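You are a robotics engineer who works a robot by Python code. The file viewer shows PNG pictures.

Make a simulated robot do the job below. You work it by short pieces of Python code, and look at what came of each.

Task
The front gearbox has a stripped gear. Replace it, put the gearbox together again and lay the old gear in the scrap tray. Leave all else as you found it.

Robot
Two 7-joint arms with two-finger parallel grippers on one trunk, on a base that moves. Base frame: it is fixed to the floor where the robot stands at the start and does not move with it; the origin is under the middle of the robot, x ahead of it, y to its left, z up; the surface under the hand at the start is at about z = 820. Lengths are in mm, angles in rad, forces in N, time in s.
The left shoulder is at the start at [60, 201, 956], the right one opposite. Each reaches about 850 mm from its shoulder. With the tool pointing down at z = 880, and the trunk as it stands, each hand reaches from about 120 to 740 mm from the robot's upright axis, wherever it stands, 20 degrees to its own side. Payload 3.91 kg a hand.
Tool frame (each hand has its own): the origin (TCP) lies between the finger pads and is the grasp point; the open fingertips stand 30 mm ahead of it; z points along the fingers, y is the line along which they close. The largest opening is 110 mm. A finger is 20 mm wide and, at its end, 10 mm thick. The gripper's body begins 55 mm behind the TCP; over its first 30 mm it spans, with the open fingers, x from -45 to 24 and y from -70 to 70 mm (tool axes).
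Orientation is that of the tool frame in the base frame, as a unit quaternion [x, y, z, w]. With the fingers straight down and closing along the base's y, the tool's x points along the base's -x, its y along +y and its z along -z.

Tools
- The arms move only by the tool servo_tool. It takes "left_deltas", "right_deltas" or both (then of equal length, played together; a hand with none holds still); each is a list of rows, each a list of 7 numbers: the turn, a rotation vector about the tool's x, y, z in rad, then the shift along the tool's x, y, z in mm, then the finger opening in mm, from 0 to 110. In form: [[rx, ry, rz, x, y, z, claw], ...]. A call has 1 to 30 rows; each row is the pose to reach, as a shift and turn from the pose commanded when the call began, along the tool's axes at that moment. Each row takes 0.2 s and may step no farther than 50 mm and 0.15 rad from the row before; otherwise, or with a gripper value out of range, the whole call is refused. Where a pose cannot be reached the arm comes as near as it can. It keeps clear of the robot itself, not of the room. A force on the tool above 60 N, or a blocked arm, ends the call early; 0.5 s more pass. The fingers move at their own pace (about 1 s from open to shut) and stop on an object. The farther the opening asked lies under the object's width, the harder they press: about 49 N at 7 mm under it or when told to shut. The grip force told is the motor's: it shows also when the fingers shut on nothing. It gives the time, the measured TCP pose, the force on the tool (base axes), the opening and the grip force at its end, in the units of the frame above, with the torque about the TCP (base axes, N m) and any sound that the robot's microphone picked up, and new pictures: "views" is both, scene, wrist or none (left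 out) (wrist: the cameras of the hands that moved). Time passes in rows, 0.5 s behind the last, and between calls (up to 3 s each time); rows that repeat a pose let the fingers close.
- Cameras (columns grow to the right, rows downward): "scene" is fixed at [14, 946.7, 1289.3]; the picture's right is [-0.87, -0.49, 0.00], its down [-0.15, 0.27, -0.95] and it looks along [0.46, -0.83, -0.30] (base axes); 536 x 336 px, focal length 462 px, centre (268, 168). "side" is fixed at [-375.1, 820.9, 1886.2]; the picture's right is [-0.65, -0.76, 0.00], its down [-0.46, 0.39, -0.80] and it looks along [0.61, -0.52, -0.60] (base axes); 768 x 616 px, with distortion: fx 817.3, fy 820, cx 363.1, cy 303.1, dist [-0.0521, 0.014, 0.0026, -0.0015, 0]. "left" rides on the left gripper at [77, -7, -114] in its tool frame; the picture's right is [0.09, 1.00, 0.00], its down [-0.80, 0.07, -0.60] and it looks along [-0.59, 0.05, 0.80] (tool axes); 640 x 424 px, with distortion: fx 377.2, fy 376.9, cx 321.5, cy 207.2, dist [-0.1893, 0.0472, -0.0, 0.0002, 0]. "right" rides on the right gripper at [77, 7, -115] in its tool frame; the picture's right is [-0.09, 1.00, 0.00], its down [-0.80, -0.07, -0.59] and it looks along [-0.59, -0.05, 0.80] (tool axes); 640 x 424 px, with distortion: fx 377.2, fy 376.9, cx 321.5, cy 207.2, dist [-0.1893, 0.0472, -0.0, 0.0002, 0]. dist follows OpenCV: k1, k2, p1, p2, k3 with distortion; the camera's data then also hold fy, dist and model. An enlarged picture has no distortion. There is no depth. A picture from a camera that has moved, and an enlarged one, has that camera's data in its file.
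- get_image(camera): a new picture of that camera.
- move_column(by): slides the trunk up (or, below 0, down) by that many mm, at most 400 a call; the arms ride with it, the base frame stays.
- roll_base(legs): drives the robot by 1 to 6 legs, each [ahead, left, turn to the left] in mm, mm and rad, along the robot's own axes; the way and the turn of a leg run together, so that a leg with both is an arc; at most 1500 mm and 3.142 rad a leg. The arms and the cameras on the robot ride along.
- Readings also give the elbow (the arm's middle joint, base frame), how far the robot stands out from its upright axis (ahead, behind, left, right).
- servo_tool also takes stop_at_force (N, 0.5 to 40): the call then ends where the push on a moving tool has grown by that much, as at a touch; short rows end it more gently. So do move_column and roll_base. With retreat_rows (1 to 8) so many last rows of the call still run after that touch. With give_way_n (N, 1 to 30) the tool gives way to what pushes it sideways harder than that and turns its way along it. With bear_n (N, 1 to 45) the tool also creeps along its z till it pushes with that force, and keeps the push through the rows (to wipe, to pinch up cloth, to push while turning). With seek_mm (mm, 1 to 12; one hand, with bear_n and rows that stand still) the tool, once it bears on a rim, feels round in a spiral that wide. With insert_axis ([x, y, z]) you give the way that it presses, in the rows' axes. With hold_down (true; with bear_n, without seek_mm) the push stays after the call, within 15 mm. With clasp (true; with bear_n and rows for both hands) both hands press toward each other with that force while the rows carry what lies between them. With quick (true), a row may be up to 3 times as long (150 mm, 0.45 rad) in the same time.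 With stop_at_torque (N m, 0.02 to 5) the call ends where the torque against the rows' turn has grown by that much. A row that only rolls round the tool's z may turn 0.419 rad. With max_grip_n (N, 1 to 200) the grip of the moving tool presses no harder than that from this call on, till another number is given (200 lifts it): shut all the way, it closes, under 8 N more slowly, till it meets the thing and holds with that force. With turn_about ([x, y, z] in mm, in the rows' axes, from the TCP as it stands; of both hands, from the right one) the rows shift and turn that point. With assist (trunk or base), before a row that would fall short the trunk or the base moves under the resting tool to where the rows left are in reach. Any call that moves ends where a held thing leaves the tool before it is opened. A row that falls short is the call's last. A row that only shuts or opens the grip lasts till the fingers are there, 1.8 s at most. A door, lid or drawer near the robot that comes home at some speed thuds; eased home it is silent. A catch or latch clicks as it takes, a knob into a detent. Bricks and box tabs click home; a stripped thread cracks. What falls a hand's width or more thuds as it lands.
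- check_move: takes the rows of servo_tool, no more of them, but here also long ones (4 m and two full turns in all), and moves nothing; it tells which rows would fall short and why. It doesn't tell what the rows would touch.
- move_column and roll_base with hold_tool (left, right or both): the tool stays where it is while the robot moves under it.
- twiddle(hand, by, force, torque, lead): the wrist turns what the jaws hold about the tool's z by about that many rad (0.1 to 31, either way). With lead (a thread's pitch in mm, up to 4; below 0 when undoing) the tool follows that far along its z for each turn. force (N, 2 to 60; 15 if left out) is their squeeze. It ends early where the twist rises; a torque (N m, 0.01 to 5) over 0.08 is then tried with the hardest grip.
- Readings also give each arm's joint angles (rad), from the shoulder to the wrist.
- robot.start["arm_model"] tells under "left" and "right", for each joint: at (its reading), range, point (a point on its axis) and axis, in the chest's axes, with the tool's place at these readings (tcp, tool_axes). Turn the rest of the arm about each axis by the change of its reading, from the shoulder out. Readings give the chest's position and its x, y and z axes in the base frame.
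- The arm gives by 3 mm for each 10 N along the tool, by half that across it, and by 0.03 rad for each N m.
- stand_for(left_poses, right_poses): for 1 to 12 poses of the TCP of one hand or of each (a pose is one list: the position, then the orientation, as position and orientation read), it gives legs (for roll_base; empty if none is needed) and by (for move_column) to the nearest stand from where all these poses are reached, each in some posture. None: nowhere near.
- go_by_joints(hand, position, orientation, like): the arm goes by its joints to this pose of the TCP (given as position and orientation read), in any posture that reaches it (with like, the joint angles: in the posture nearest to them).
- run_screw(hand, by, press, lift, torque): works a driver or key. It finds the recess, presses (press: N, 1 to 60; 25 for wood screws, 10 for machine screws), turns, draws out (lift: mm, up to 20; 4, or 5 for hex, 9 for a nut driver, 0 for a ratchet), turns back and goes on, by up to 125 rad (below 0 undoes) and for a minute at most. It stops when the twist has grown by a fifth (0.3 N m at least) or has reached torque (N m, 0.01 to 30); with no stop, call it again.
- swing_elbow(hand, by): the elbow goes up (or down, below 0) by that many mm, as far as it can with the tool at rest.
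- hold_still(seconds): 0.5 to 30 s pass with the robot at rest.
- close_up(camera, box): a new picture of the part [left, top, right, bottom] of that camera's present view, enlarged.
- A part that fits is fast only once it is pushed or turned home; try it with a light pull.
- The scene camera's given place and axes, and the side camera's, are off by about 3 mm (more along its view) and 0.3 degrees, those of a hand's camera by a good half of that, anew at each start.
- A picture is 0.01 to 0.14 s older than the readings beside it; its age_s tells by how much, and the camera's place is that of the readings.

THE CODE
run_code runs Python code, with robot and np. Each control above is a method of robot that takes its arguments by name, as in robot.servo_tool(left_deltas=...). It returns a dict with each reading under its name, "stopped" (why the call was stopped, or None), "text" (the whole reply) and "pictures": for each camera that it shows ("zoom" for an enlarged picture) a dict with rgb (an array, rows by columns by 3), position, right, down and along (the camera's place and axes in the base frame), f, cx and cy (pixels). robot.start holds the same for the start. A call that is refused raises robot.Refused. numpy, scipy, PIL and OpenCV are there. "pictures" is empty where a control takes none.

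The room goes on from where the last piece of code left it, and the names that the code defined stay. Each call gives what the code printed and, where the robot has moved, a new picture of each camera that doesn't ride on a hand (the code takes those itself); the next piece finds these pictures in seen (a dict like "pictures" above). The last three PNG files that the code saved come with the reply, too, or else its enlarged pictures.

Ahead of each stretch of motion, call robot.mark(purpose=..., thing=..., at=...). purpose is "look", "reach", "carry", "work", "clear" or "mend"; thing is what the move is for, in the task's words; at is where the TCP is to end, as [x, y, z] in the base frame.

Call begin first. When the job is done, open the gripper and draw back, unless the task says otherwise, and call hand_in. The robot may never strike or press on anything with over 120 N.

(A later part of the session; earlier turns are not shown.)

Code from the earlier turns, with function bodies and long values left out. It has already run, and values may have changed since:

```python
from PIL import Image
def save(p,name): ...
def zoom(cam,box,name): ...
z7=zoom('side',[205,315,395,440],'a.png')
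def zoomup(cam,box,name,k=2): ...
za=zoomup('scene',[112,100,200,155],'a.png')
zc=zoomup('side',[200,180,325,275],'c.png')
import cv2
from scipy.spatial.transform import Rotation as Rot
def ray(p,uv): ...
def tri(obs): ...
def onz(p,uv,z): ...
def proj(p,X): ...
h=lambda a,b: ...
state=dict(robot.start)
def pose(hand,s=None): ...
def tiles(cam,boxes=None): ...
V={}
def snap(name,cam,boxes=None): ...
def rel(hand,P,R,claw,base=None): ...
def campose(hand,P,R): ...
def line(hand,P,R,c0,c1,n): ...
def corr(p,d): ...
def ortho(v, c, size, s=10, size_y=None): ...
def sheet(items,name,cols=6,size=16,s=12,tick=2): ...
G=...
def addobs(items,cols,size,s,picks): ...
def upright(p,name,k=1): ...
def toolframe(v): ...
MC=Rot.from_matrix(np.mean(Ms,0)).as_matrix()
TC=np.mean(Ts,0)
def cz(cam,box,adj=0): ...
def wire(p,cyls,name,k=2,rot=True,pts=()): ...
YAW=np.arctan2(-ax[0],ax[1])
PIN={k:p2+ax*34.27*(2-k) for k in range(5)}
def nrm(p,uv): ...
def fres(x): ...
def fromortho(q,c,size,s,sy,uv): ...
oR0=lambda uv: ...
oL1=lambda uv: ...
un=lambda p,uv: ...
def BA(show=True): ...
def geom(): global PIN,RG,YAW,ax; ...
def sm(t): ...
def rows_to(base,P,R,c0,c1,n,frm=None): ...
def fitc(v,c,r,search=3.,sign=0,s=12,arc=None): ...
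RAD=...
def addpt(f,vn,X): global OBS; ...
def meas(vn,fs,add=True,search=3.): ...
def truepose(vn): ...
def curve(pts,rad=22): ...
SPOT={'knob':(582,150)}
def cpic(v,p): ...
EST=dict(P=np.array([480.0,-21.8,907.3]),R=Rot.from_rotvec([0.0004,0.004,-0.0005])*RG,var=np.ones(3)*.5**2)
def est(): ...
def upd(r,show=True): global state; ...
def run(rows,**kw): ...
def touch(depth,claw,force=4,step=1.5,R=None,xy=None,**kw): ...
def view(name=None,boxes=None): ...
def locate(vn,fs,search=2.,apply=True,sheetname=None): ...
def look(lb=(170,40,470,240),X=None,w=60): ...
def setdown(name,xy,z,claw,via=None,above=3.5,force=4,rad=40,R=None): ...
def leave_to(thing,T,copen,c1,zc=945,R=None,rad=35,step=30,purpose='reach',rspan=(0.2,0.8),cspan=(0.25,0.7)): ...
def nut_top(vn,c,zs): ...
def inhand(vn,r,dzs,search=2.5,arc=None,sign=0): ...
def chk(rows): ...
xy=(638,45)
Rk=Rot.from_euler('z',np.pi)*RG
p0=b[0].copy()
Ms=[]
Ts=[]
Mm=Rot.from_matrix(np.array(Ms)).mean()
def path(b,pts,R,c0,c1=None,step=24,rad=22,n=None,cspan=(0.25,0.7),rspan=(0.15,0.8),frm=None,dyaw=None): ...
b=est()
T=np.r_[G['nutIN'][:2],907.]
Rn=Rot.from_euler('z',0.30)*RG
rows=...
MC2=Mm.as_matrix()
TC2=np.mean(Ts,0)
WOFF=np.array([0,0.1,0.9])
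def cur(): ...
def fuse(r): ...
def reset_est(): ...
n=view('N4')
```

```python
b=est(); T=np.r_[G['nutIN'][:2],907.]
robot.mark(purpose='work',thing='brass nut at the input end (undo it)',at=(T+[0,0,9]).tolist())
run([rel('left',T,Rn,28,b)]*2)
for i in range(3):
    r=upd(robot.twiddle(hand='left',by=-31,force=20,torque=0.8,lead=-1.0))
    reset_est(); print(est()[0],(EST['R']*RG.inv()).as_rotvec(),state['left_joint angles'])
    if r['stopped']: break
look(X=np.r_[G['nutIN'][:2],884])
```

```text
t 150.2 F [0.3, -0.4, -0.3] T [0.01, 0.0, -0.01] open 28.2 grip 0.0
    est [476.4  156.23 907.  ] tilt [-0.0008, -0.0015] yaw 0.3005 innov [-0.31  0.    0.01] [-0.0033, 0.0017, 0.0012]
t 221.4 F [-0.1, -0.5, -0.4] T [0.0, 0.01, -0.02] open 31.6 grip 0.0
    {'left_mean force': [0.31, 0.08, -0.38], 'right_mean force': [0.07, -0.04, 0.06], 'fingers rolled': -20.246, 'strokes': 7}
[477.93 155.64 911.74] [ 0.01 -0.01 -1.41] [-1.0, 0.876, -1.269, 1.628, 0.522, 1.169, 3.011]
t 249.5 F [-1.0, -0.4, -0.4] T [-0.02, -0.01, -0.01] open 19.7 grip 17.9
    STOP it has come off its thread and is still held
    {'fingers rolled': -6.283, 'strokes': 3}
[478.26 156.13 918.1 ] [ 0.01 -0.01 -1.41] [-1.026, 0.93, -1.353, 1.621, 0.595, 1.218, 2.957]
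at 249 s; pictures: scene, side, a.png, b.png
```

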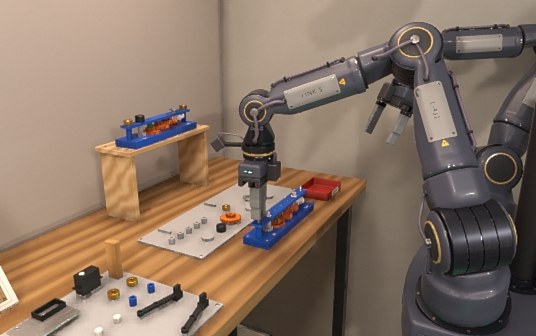

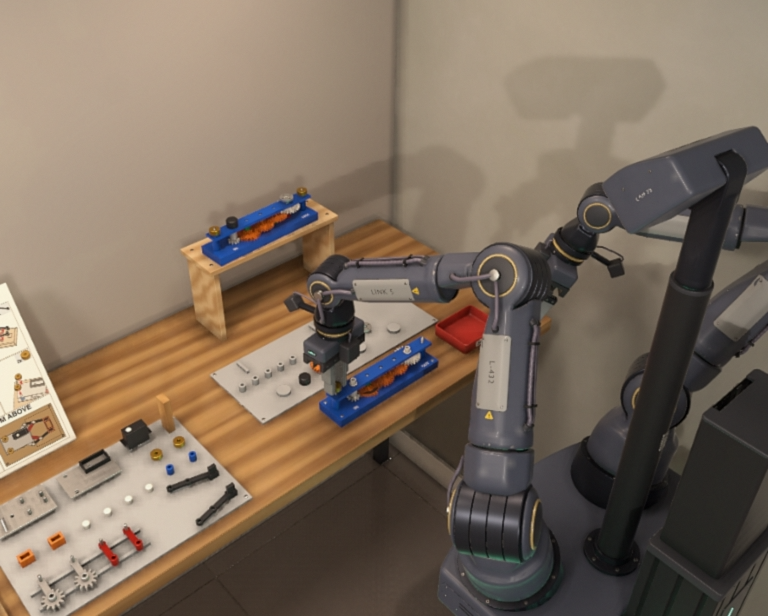

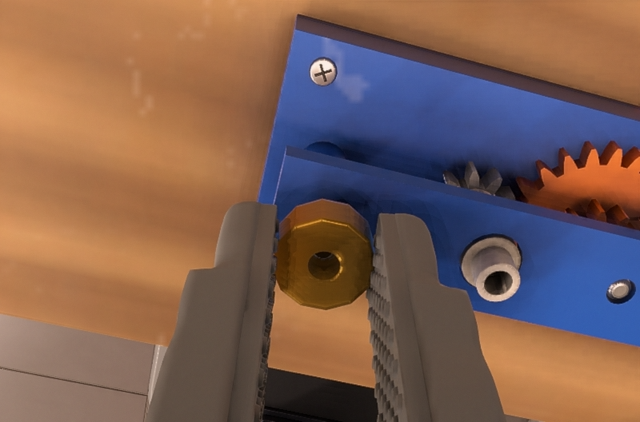

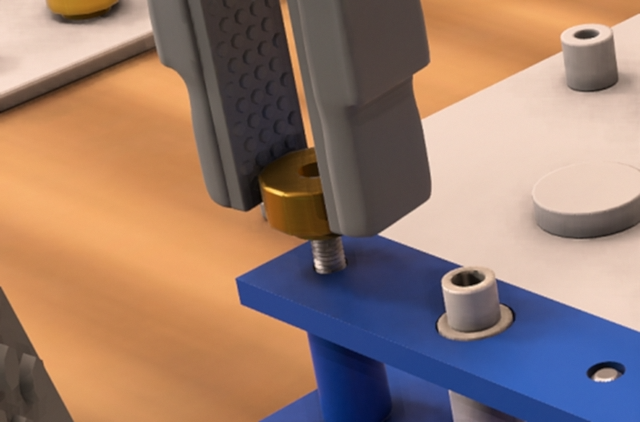

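```python
n=view('N5',[[x,y,x+130,y+86] for y in (40,110,150) for x in (160,255,350,420)]); locate(n,['scrIN2','S0','h1'],search=3)
inhand(n,3.3,[21,22,23])
b=est(); xy=(580,247); y0=(b[1]*RG.inv()).as_rotvec()[2]+2*np.pi
Rk=Rot.from_euler('z',2.45)*RG
p0=b[0].copy(); p0[:2]=G['nutIN'][:2]
robot.mark(purpose='carry',thing='brass nut of the input end (to the mat)',at=[580,247,861])
rows=[rel('left',p0+[0,0,z],b[1],12,b) for z in (3,9)]+path(b,[p0+[0,0,24],np.r_[xy,938],np.r_[xy,866]],Rk,12,rad=[12,40],n=23,rspan=(0.0,1.0),dyaw=2.45-y0,frm=(p0+[0,0,9],b[1]))
chk(rows)
run(rows); print(state['left_elbow'],state['left_joint angles'])
touch(9,12,force=4)
look()
```

```text
scrIN2 off [1.17 0.16] r 3.07 score 4.8 
    S0 off [ 1.13 -0.2 ] r 3.25 score 7.1 
    h1 off [ 1.4  -0.16] r 3.55 score 3.7 
    located [476.98 156.15 917.75] shift [-1.28  0.01 -0.35] [-0.0007, 0.0003, -0.0015] res [ 0.65  0.03 -0.3  -0.47 -0.41  0.68]
   dz 21 tool xy [ 0.97 -0.02] r 3.32 sc 3.9
   dz 22 tool xy [0.4  0.03] r 3.35 sc 3.9
   dz 23 tool xy [-0.17  0.07] r 3.37 sc 3.9
max step 13.390917548707039 0.131459608175169 25
every row is in reach
t 254.7 F [-0.5, 0.3, -0.7] T [0.01, -0.01, 0.01] open 19.3 grip 47.8
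    est [579.77 247.27 865.47] tilt [-0.0012, -0.0002] yaw 2.4511 innov [-0.69  0.83 -1.26] [-0.0005, 0.0027, 0.0023]
[300.7, 179.6, 1193.4] [-0.396, 0.88, -0.775, 1.223, 0.243, 1.161, 0.663]
t 256.1 F [-0.4, -0.4, -0.8] T [-0.04, -0.03, -0.01] open 19.3 grip 48.3
    STOP stopped in row 5 (left hand): the force on the tool changed by as much as was asked; the commanded pose now lies on the row's line, as far along as the tool got
    est [579.53 247.17 861.48] tilt [-0.0017, 0.0008] yaw 2.4518 innov [-0.84 -0.36  5.03] [0.0024, 0.0012, 0.0017]
at 256 s; pictures: scene, side, a.png, b.png
```

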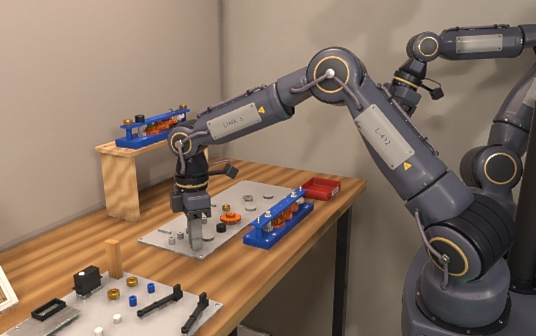

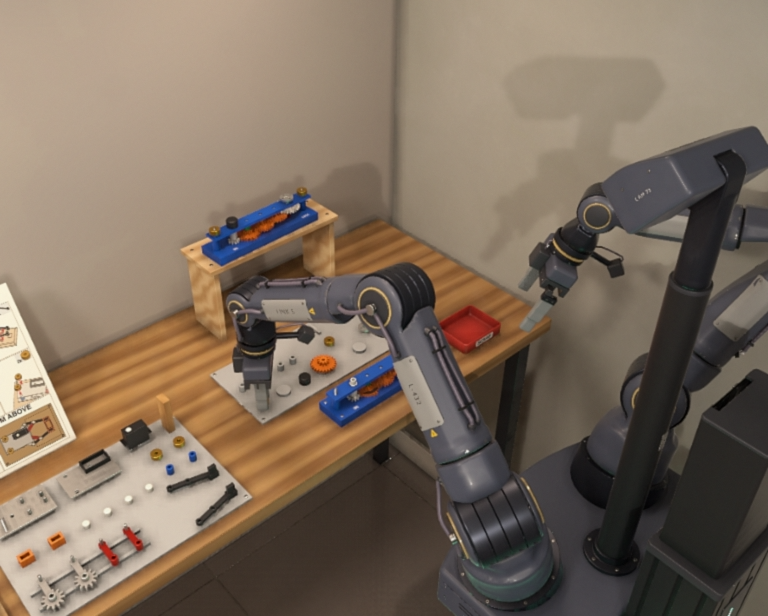

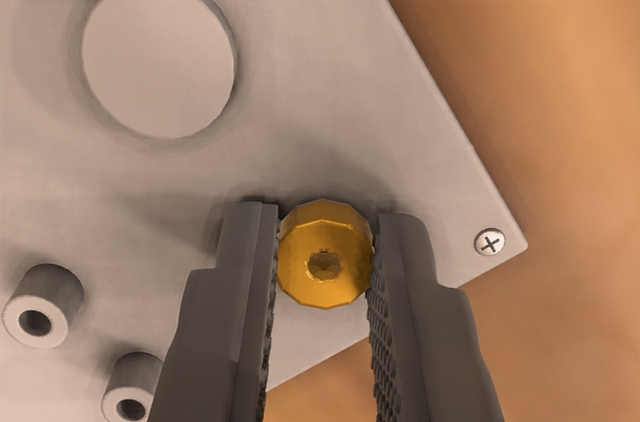

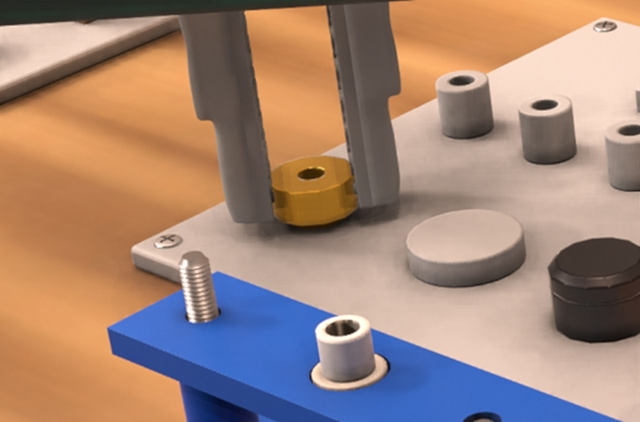

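```python
view('NI_set'); SPOT['nutIN']=EST['P'].copy()
b=est(); T=np.r_[PIN[2],896.]
robot.mark(purpose='reach',thing='top bar of the front gearbox',at=T.tolist())
rows=[rel('left',b[0],b[1],30,b),rel('left',b[0]+[0,0,8],b[1],30,b),rel('left',b[0]+[0,0,22],b[1],30,b)]+path(b,[b[0]+[0,0,85],np.r_[T[:2],945],T],RG,30,37,n=27,rad=30,rspan=(0,.78),frm=(b[0]+[0,0,22],b[1]))
chk(rows); run(rows); print(state['left_elbow'],state['left_joint angles'])
n=view('B1'); locate(n,['h1','h2','h3'],search=3,sheetname='c.png')
look()
```

```text
max step 17.438065505602804 0.14552474415450528 30
every row is in reach
t 262.9 F [0.0, -0.8, -0.1] T [0.01, 0.01, 0.02] open 37.4 grip 0.0
    est [479.19  46.06 896.19] tilt [0.0018, -0.0008] yaw 0.0033 innov [ 1.09 -0.71  0.3 ] [-0.0017, -0.0039, 0.0073]
[236.0, 179.8, 1244.7] [-0.593, 0.679, -0.236, 1.538, -0.199, 1.08, -1.04]
    h1 off [ 0.63 -0.08] r 3.45 score 2.9 
    h2 off [0.49 0.11] r 3.53 score 2.4 
    h3 off [0.49 0.18] r 3.55 score 2.9 
    located [478.65  46.17 896.45] shift [-0.54  0.11  0.26] [-0.0003, 0.0002, 0.0007] res [-0.54 -0.57  0.23  0.42  0.06  0.26]
at 263 s; pictures: scene, side, c.png, a.png, b.png
```

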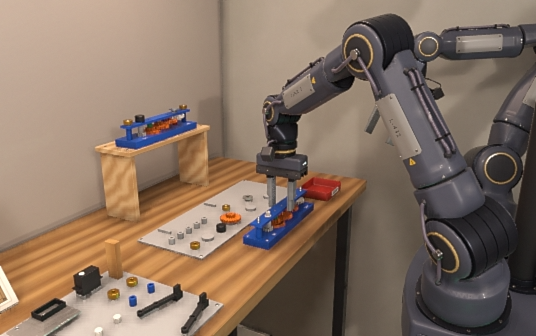

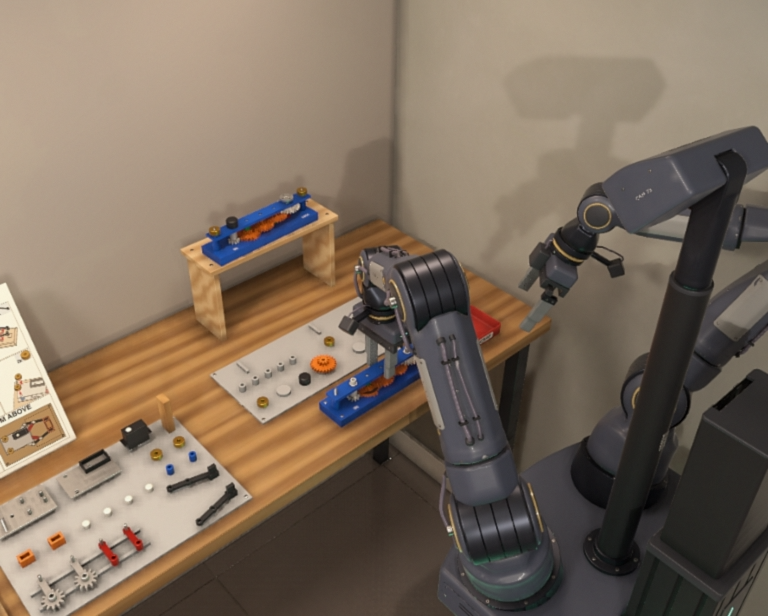

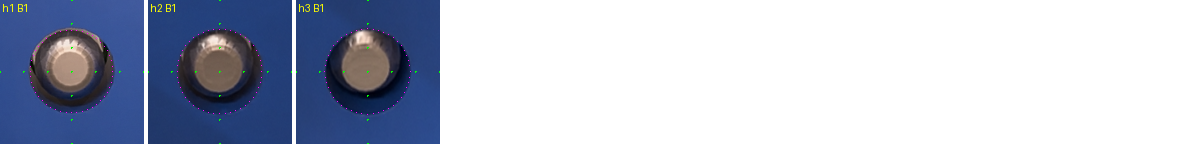

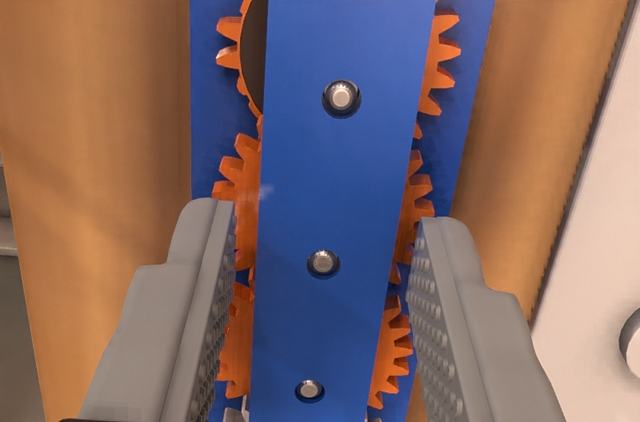

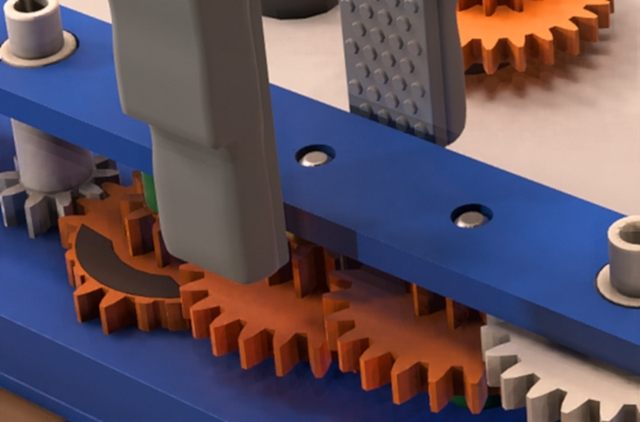

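```python
b=est(); T=np.r_[PIN[2],895.5]
robot.mark(purpose='carry',thing='top bar (lift it off the studs)',at=(T+[0,0,32]).tolist())
rows=[rel('left',T,RG,31,b),rel('left',T,RG,14,b)]+[rel('left',T+[0,0,z],RG,14,b) for z in (2,5,9,13,17,22,27,32)]
r=run(rows,stop_at_force=15,max_grip_n=200)
look(w=140,X=np.r_[PIN[2],880])
save(robot.close_up(camera='scene',box=[236,174,324,240])['pictures']['zoom'],'c.png')
```

```text
t 265.5 F [-0.2, -0.5, -0.4] T [0.01, -0.01, -0.01] open 27.1 grip 49.2
    est [478.62  46.36 927.42] tilt [0.0013, -0.0001] yaw -0.0016 innov [-0.12 -0.53 -0.32] [-0.0002, -0.0028, -0.0036]
at 266 s; pictures: scene, side, a.png, b.png, c.png
```

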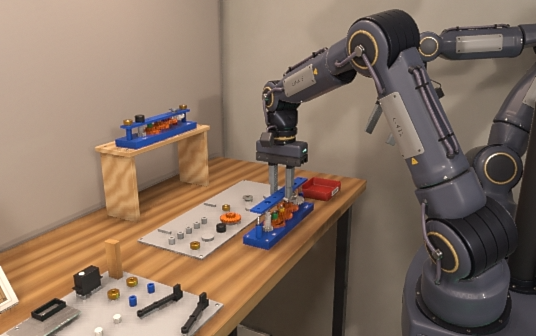

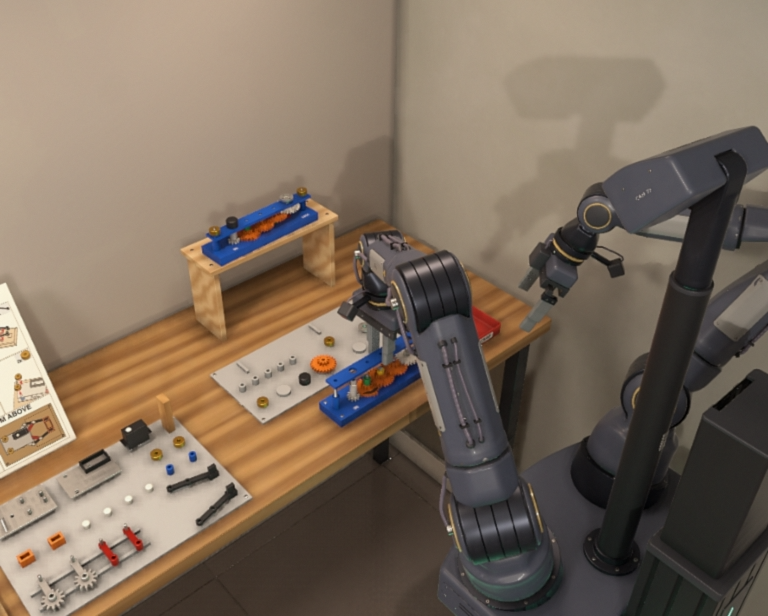

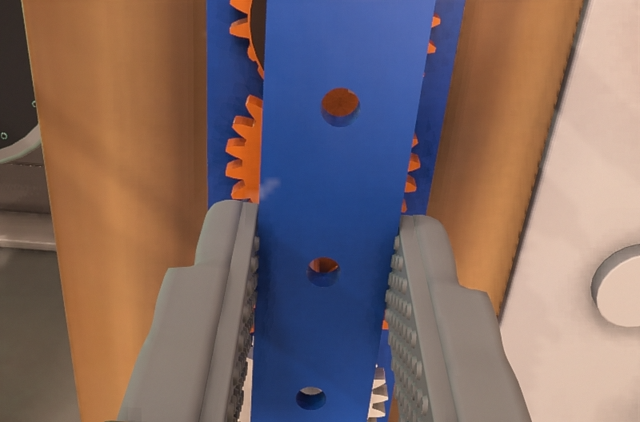

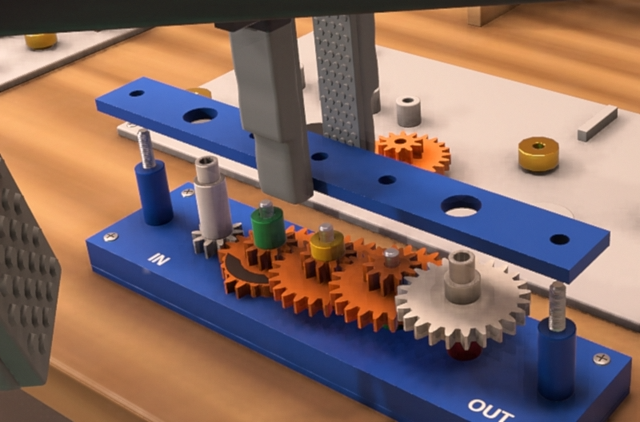

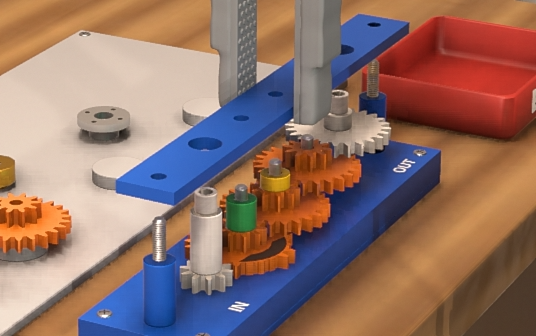

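```python
n=view('B_held'); inhand(n,3.53,[21,22],sign=0)
sc_,sd_=robot.start['pictures']['scene'],robot.start['pictures']['side']
print('shelf corner',tri([(za,(213/2,648/2)),(zc,(135/2,1165/2))]),'leg foot',onz(sc_,(138,221),823),onz(sd_,(224,337),823))
snap('R2','right',[[x,y,x+107,y+70] for y in (120,150,185) for x in (200,260,320,380)])
V['R2']['adj']=V['R1']['adj']
Image.fromarray(ortho(V['R1'],(690,130,833.5),100,4,260)).save('a.png')
Image.fromarray(ortho(V['L1'],(690,50,833.5),60,8,40)).save('b.png')
print(onz(z7,(132,244),836),onz(z7,(176,282),836))
```

```text
dz 21 tool xy [-0.55  0.04] r 3.55 sc 3.3
   dz 22 tool xy [-1.14  0.09] r 3.57 sc 3.3
shelf corner (array([ 784.9 ,  213.37, 1002.44]), [2.0, 2.0]) leg foot [794.7  194.98 823.  ] [805.77 193.78 823.  ]
[708.78 222.95 836.  ] [671.83 222.24 836.  ]
at 266 s; pictures: a.png, b.png
```

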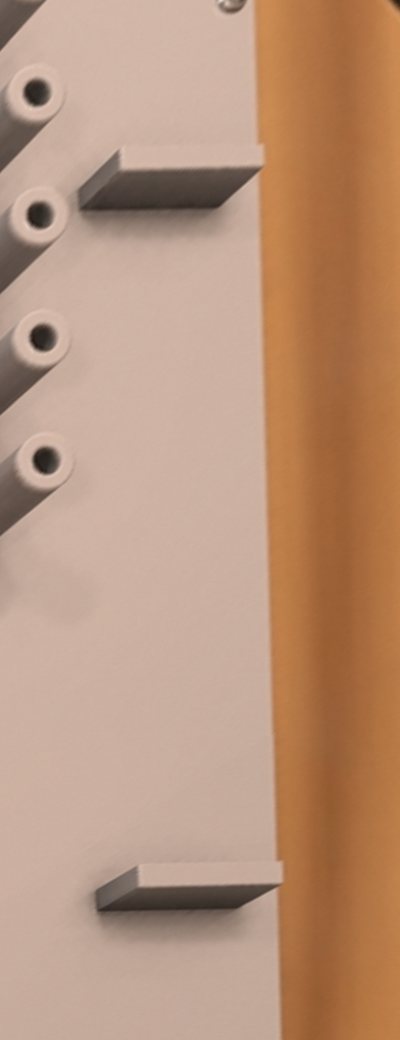

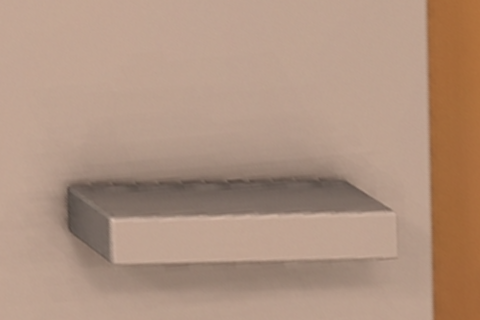

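```python
r=setdown('top bar',(689,131),861.2,14,via=[(689,131,935)],rad=45)
look(w=120)
```

```text
t 269.1 F [-0.2, 0.2, -0.2] T [0.01, -0.01, 0.0] open 27.1 grip 48.6
    est [689.87 130.5  864.71] tilt [0.0008, 0.0002] yaw -0.0011 innov [ 1.82 -1.03  0.03] [0.0004, -0.0017, -0.0025]
t 270.5 F [-0.4, 0.7, 0.2] T [-0.07, 0.01, -0.01] open 27.1 grip 48.8
    STOP stopped in row 5 (left hand): the force on the tool changed by as much as was asked; the commanded pose now lies on the row's line, as far along as the tool got
    est [689.77 130.24 861.03] tilt [0.0007, 0.0002] yaw -0.0019 innov [-0.28 -0.73  3.83] [0.0, 0.0002, -0.0018]
at 270 s; pictures: scene, side, a.png, b.png
```

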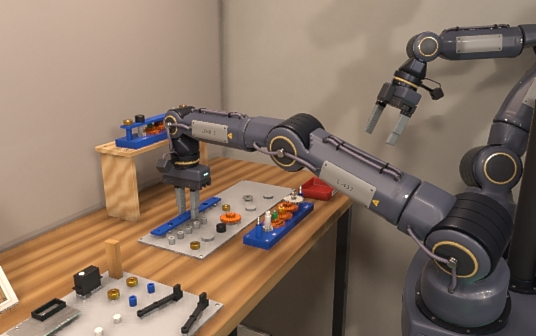

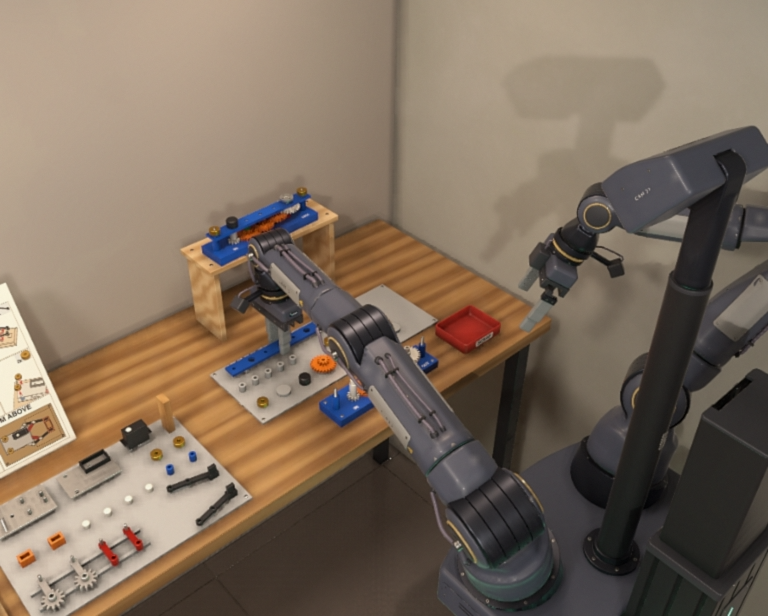

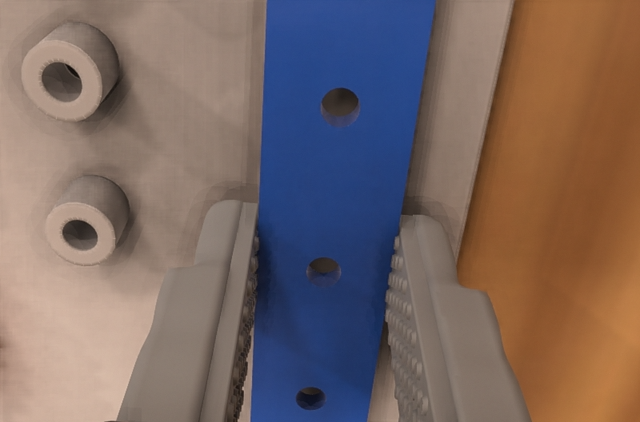

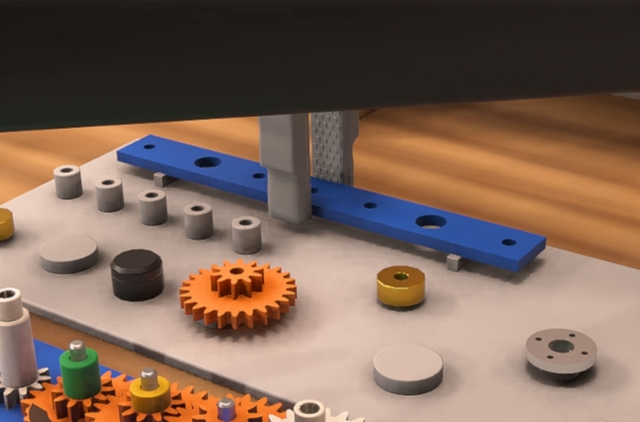

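```python
view('B_set'); SPOT['bar']=EST['P'].copy()
r=leave_to('output gear',np.r_[PIN[4],890.],38,64,zc=942)
print(state['left_elbow'],state['left_joint angles'])
n=view('G4a'); 
Image.fromarray(ortho(V[n],np.r_[PIN[4]+[0,10],866.7],80,9,110)).save('c.png')
locate(n,['S4','nutOUT','p3'],search=3)
look()
```

```text
t 275.3 F [-0.1, -0.6, -0.3] T [-0.03, 0.05, 0.02] open 64.0 grip 0.0
    est [479.68 -22.57 891.17] tilt [-0.0001, 0.0024] yaw 0.0005 innov [-0.63 -1.04  1.77] [0.0053, 0.0002, 0.0012]
[250.2, 142.2, 1232.7] [-0.667, 0.799, -0.185, 1.415, -0.192, 1.124, -0.927]
    S4 off [-0.14  0.19] r 3.25 score 4.1 
    nutOUT off [-3.07 -2.23] r 1.86 score 0.6 REJECTED
    p3 off [-1.02  2.59] r 1.85 score 3.8 
    located [480.36 -25.31 888.53] shift [ 0.68 -2.74 -2.64] [0.0, -0.001, -0.0033] res [-2.22 -6.25  2.21  6.11]
at 275 s; pictures: scene, side, c.png, a.png, b.png
```

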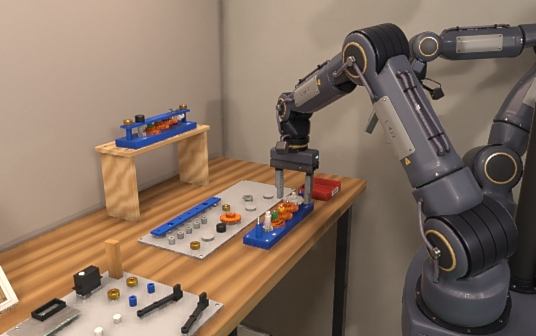

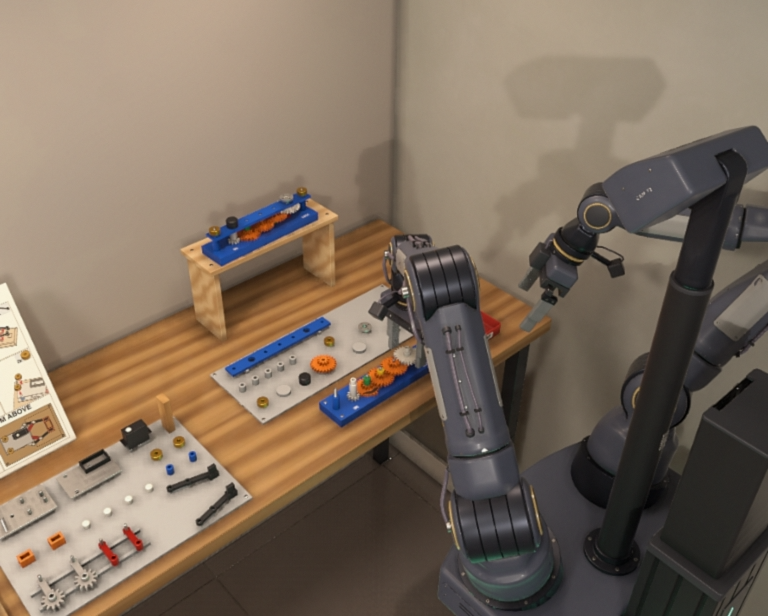

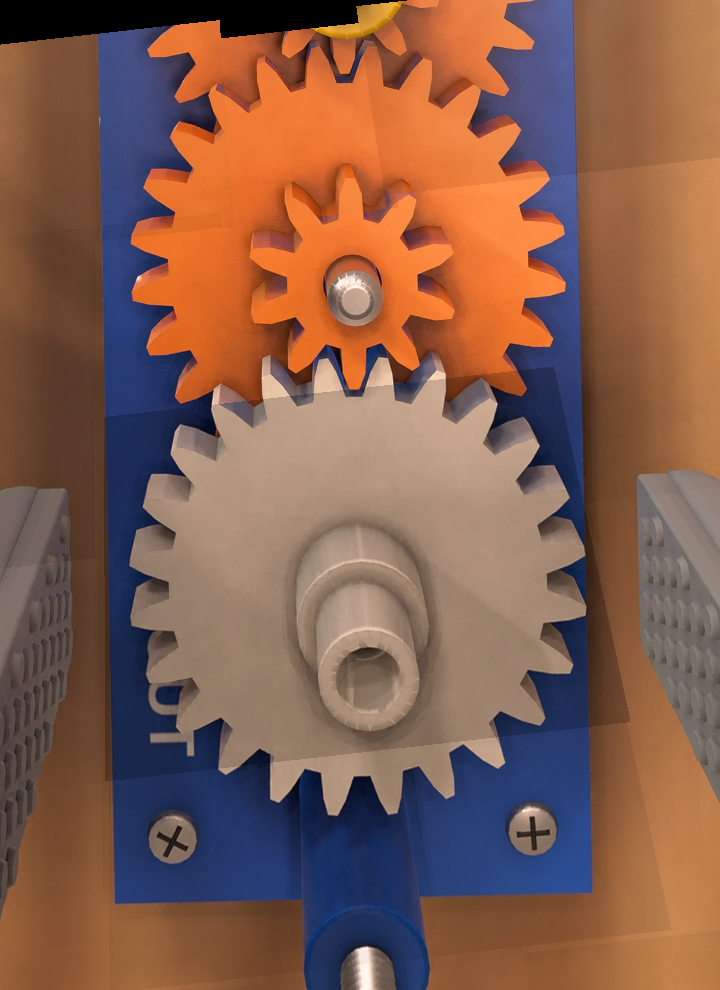

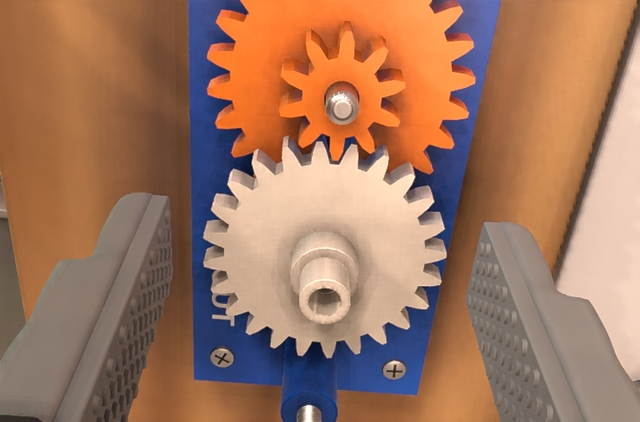

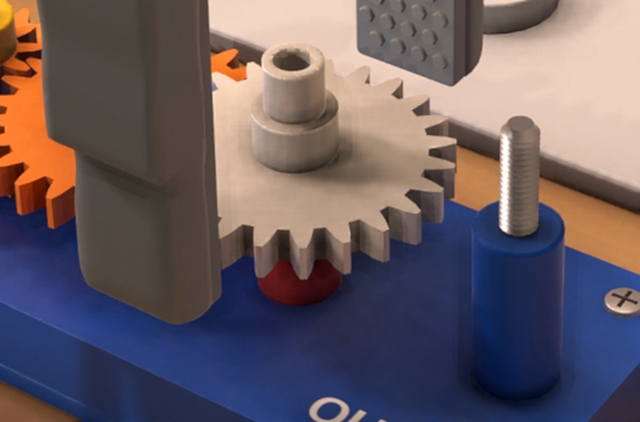

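```python
EST['P']=np.array([479.68,-22.57,891.17]);EST['R']=Rot.from_rotvec([.0024,0,.0005])*RG;EST['var']=np.ones(3)*.6**2;V['G4a']['tp']=est()
locate('G4a',['S4','scrOUT','scrOUT2'],search=2.5)
its=[]
for r_ in (1.5,2.0,3.0):
    X,rr,sc=fitc(V['G4a'],np.r_[PIN[3],873.5],r_,1.5,0); print(r_,X,rr,sc); its.append(('p3','G4a',X,[rr]))
its.append(('p3','G4a',np.r_[PIN[3],873.5],[1.5,3]))
sheet(its,'a.png',cols=4,size=12,s=24)
def phase(vn,c,N,r0,r1,arc=(0,360)):
    # angle (deg, from the gearbox's x) of a tooth's middle, by the top face's edges
    s=12; size=2*r1+4; im=ortho(V[vn],c,size,s).astype(np.float32); m=(im.shape[0]-1)/2
    a=np.radians(np.arange(arc[0],arc[1],.25)); rr=np.linspace(r0,r1,8)[:,None]
    pol=cv2.remap(im,(m+rr*s*np.cos(a+YAW)).astype(np.float32),(m-rr*s*np.sin(a+YAW)).astype(np.float32),cv2.INTER_LINEAR).mean(0)
    g=pol.mean(-1); return np.degrees(np.angle(((g-g.mean())*np.exp(1j*N*a)).sum()))/N
print(phase('G4a',np.r_[PIN[4],866.7],24,23.5,25.5),phase('G4a',np.r_[PIN[4],866.7],24,23.5,25.5,(180,360)))
```

```text
S4 off [-0.13  0.2 ] r 3.26 score 4.1 
    scrOUT off [-0.18 -0.39] r 3.16 score 4.2 
    scrOUT2 off [-0.21 -0.13] r 3.15 score 3.9 
    located [479.83 -22.68 891.1 ] shift [ 0.15 -0.11 -0.07] [0.0019, -0.0006, -0.0001] res [-0.24  0.95  0.02 -1.19  0.39 -0.15]
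1.5 [479.34  11.62 873.5 ] 1.4426321864985499 5.020591332270729
2.0 [478.96  12.26 873.5 ] 2.034534159346902 4.136272079016173
3.0 [479.29  11.96 873.5 ] 2.9276025559374865 4.601141711980939
7.46331404426084 7.361323613477854
at 275 s; pictures: a.png
```

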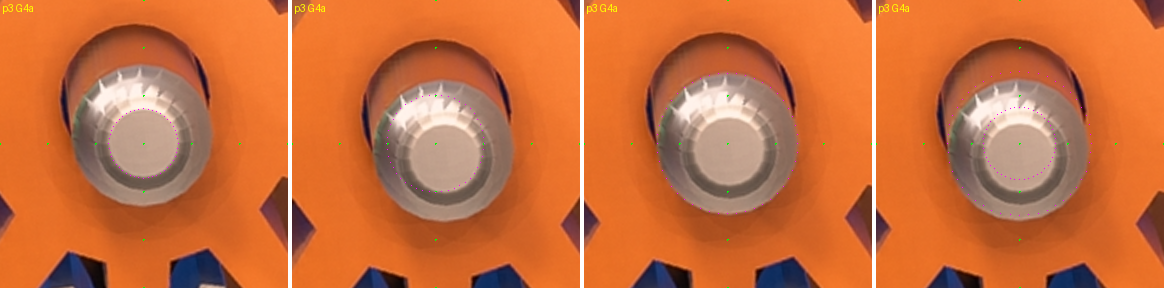

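```python
for k in range(5):
    G['p%d'%k]=tuple(np.r_[PIN[k],874.2]); RAD['p%d'%k]=(1.45,0)
b=est(); T=np.r_[PIN[4],890.]
robot.mark(purpose='carry',thing='output gear (lift it off its pin)',at=(T+[0,0,30]).tolist())
rows=[rel('left',T,RG,58,b),rel('left',T,RG,40,b)]+[rel('left',T+[0,0,z],RG,40,b) for z in (2,5,9,14,19,24)]
r=run(rows,stop_at_force=12,max_grip_n=30)
n=view('G4_held'); locate(n,['p3','scrOUT','scrOUT2'],search=1.5,sheetname='c.png'); inhand(n,3.25,[6.3])
look(w=80,X=np.r_[PIN[4],872])
```

```text
t 277.8 F [0.2, -0.5, -0.3] T [-0.02, -0.02, -0.01] open 50.1 grip 28.2
    est [479.98 -21.83 914.  ] tilt [0.0001, 0.0009] yaw 0.0001 innov [-0.58  0.71  0.01] [0.0021, -0.0003, 0.0003]
    p3 off [ 0.54 -1.34] r 1.44 score 5.2 
    scrOUT off [ 0.34 -1.48] r 3.19 score 1.2 REJECTED
    scrOUT2 off [ 0.9  -1.39] r 3.19 score 1.0 REJECTED
    located [479.52 -20.7  913.66] shift [-0.46  1.12 -0.35] [0.0006, 0.0004, 0.0003] res [-0.22 -0.76]
   dz 6.3 tool xy [-2.13  0.06] r 3.28 sc 3.8
at 278 s; pictures: scene, side, c.png, a.png, b.png
```

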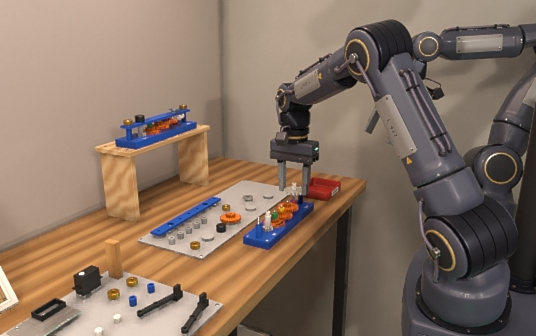

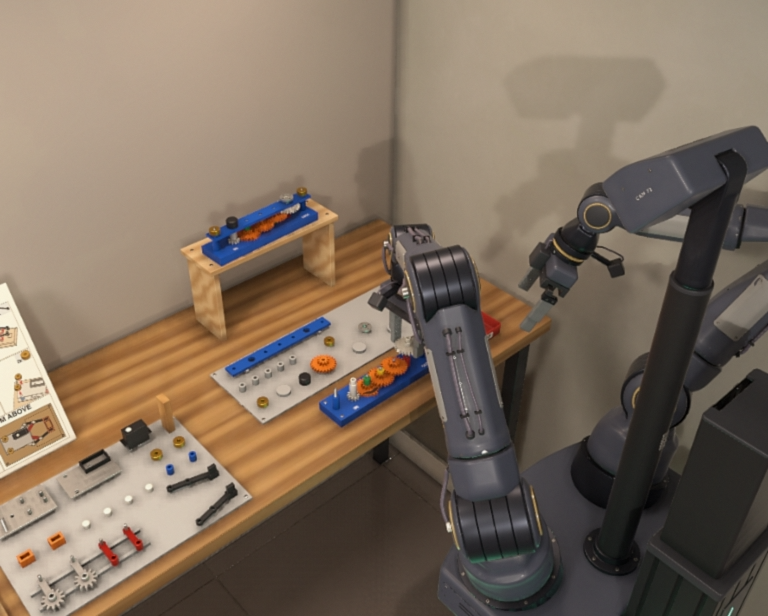

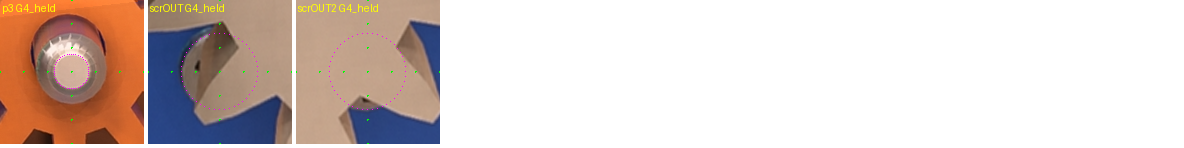

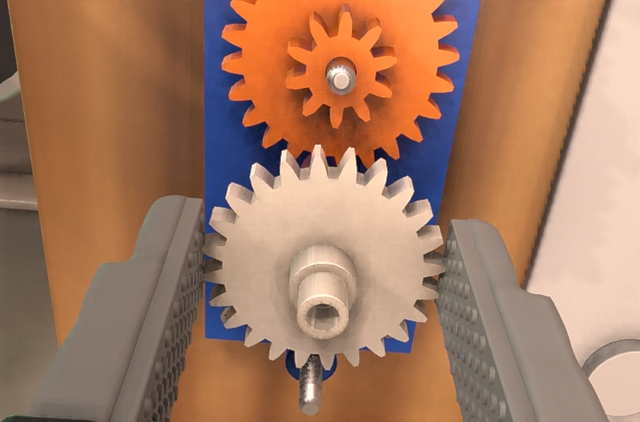

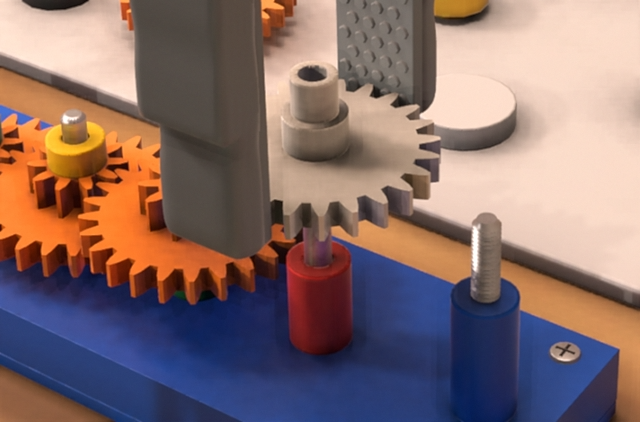

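```python
b=est()
r=setdown('output gear',(589,-84.5),862.5,40,via=[b[0]+[0,0,14],(589,-84.5,926)],rad=[12,40])
look(w=80)
```

```text
t 280.6 F [0.0, 0.4, -0.9] T [0.01, 0.01, 0.06] open 50.1 grip 28.7
    est [589.1  -84.62 865.68] tilt [-0.0004, -0.0014] yaw 0.0011 innov [ 0.33 -0.41 -0.71] [-0.0032, 0.001, 0.0024]
t 281.9 F [0.4, -1.0, 0.0] T [0.01, -0.01, -0.02] open 50.1 grip 28.8
    STOP stopped in row 4 (left hand): the force on the tool changed by as much as was asked; the commanded pose now lies on the row's line, as far along as the tool got
    est [589.4  -84.42 864.13] tilt [-0.0006, -0.0023] yaw 0.0014 innov [1.21 0.79 5.97] [-0.002, 0.0004, 0.0007]
at 282 s; pictures: scene, side, a.png, b.png
```

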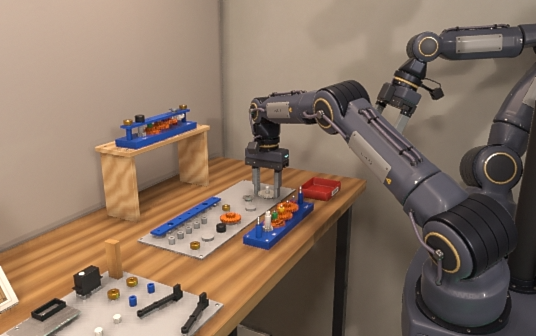

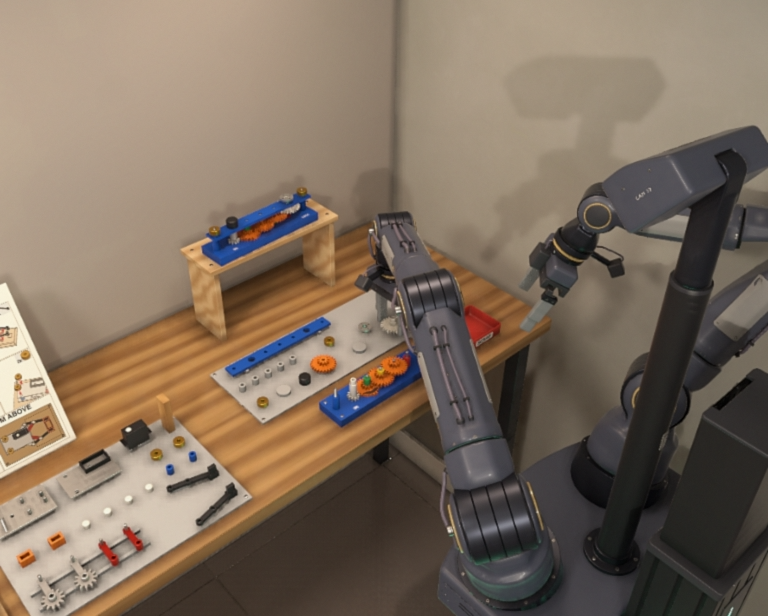

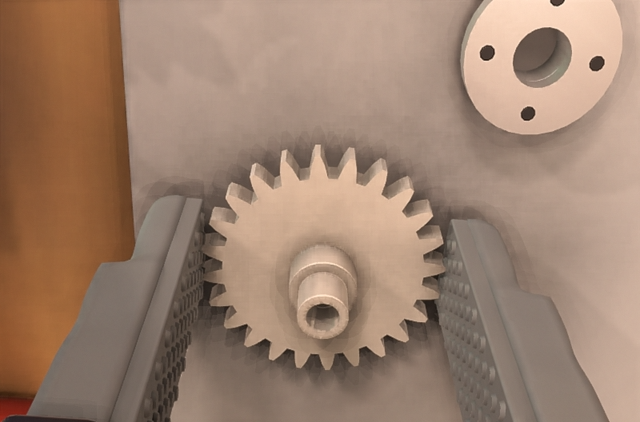

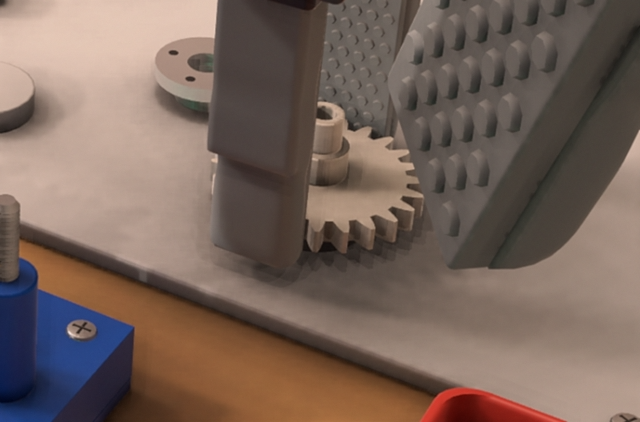

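```python
view('G4_set'); SPOT['G4']=EST['P'].copy()
r=leave_to('third orange gear',np.r_[PIN[3],883.],61,63,zc=942)
n=view('G3a'); locate(n,['p2','p3','p4'],search=2.5,sheetname='c.png')
print(phase(n,np.r_[PIN[3],859.7],24,23.5,25.5,(180,360)))
look()
```

```text
t 285.9 F [0.3, -0.3, -0.7] T [-0.03, -0.02, -0.02] open 62.1 grip 0.0
    est [479.6   12.26 883.1 ] tilt [-0.0008, -0.0008] yaw 0.0008 innov [0.68 0.1  0.18] [-0.0017, 0.0018, 0.0017]
    p2 off [-0.11 -0.29] r 1.43 score 4.6 
    p3 off [-0.86  2.11] r 1.29 score 3.8 
    p4 off [-0.42  2.89] r 0.68 score 5.0 REJECTED
    located [479.9   12.9  885.83] shift [0.3  0.64 2.72] [-0.0023, -0.0001, 0.0026] res [-1.61 -5.59  2.11  7.05]
-6.88933468016149
at 286 s; pictures: scene, side, c.png, a.png, b.png
```

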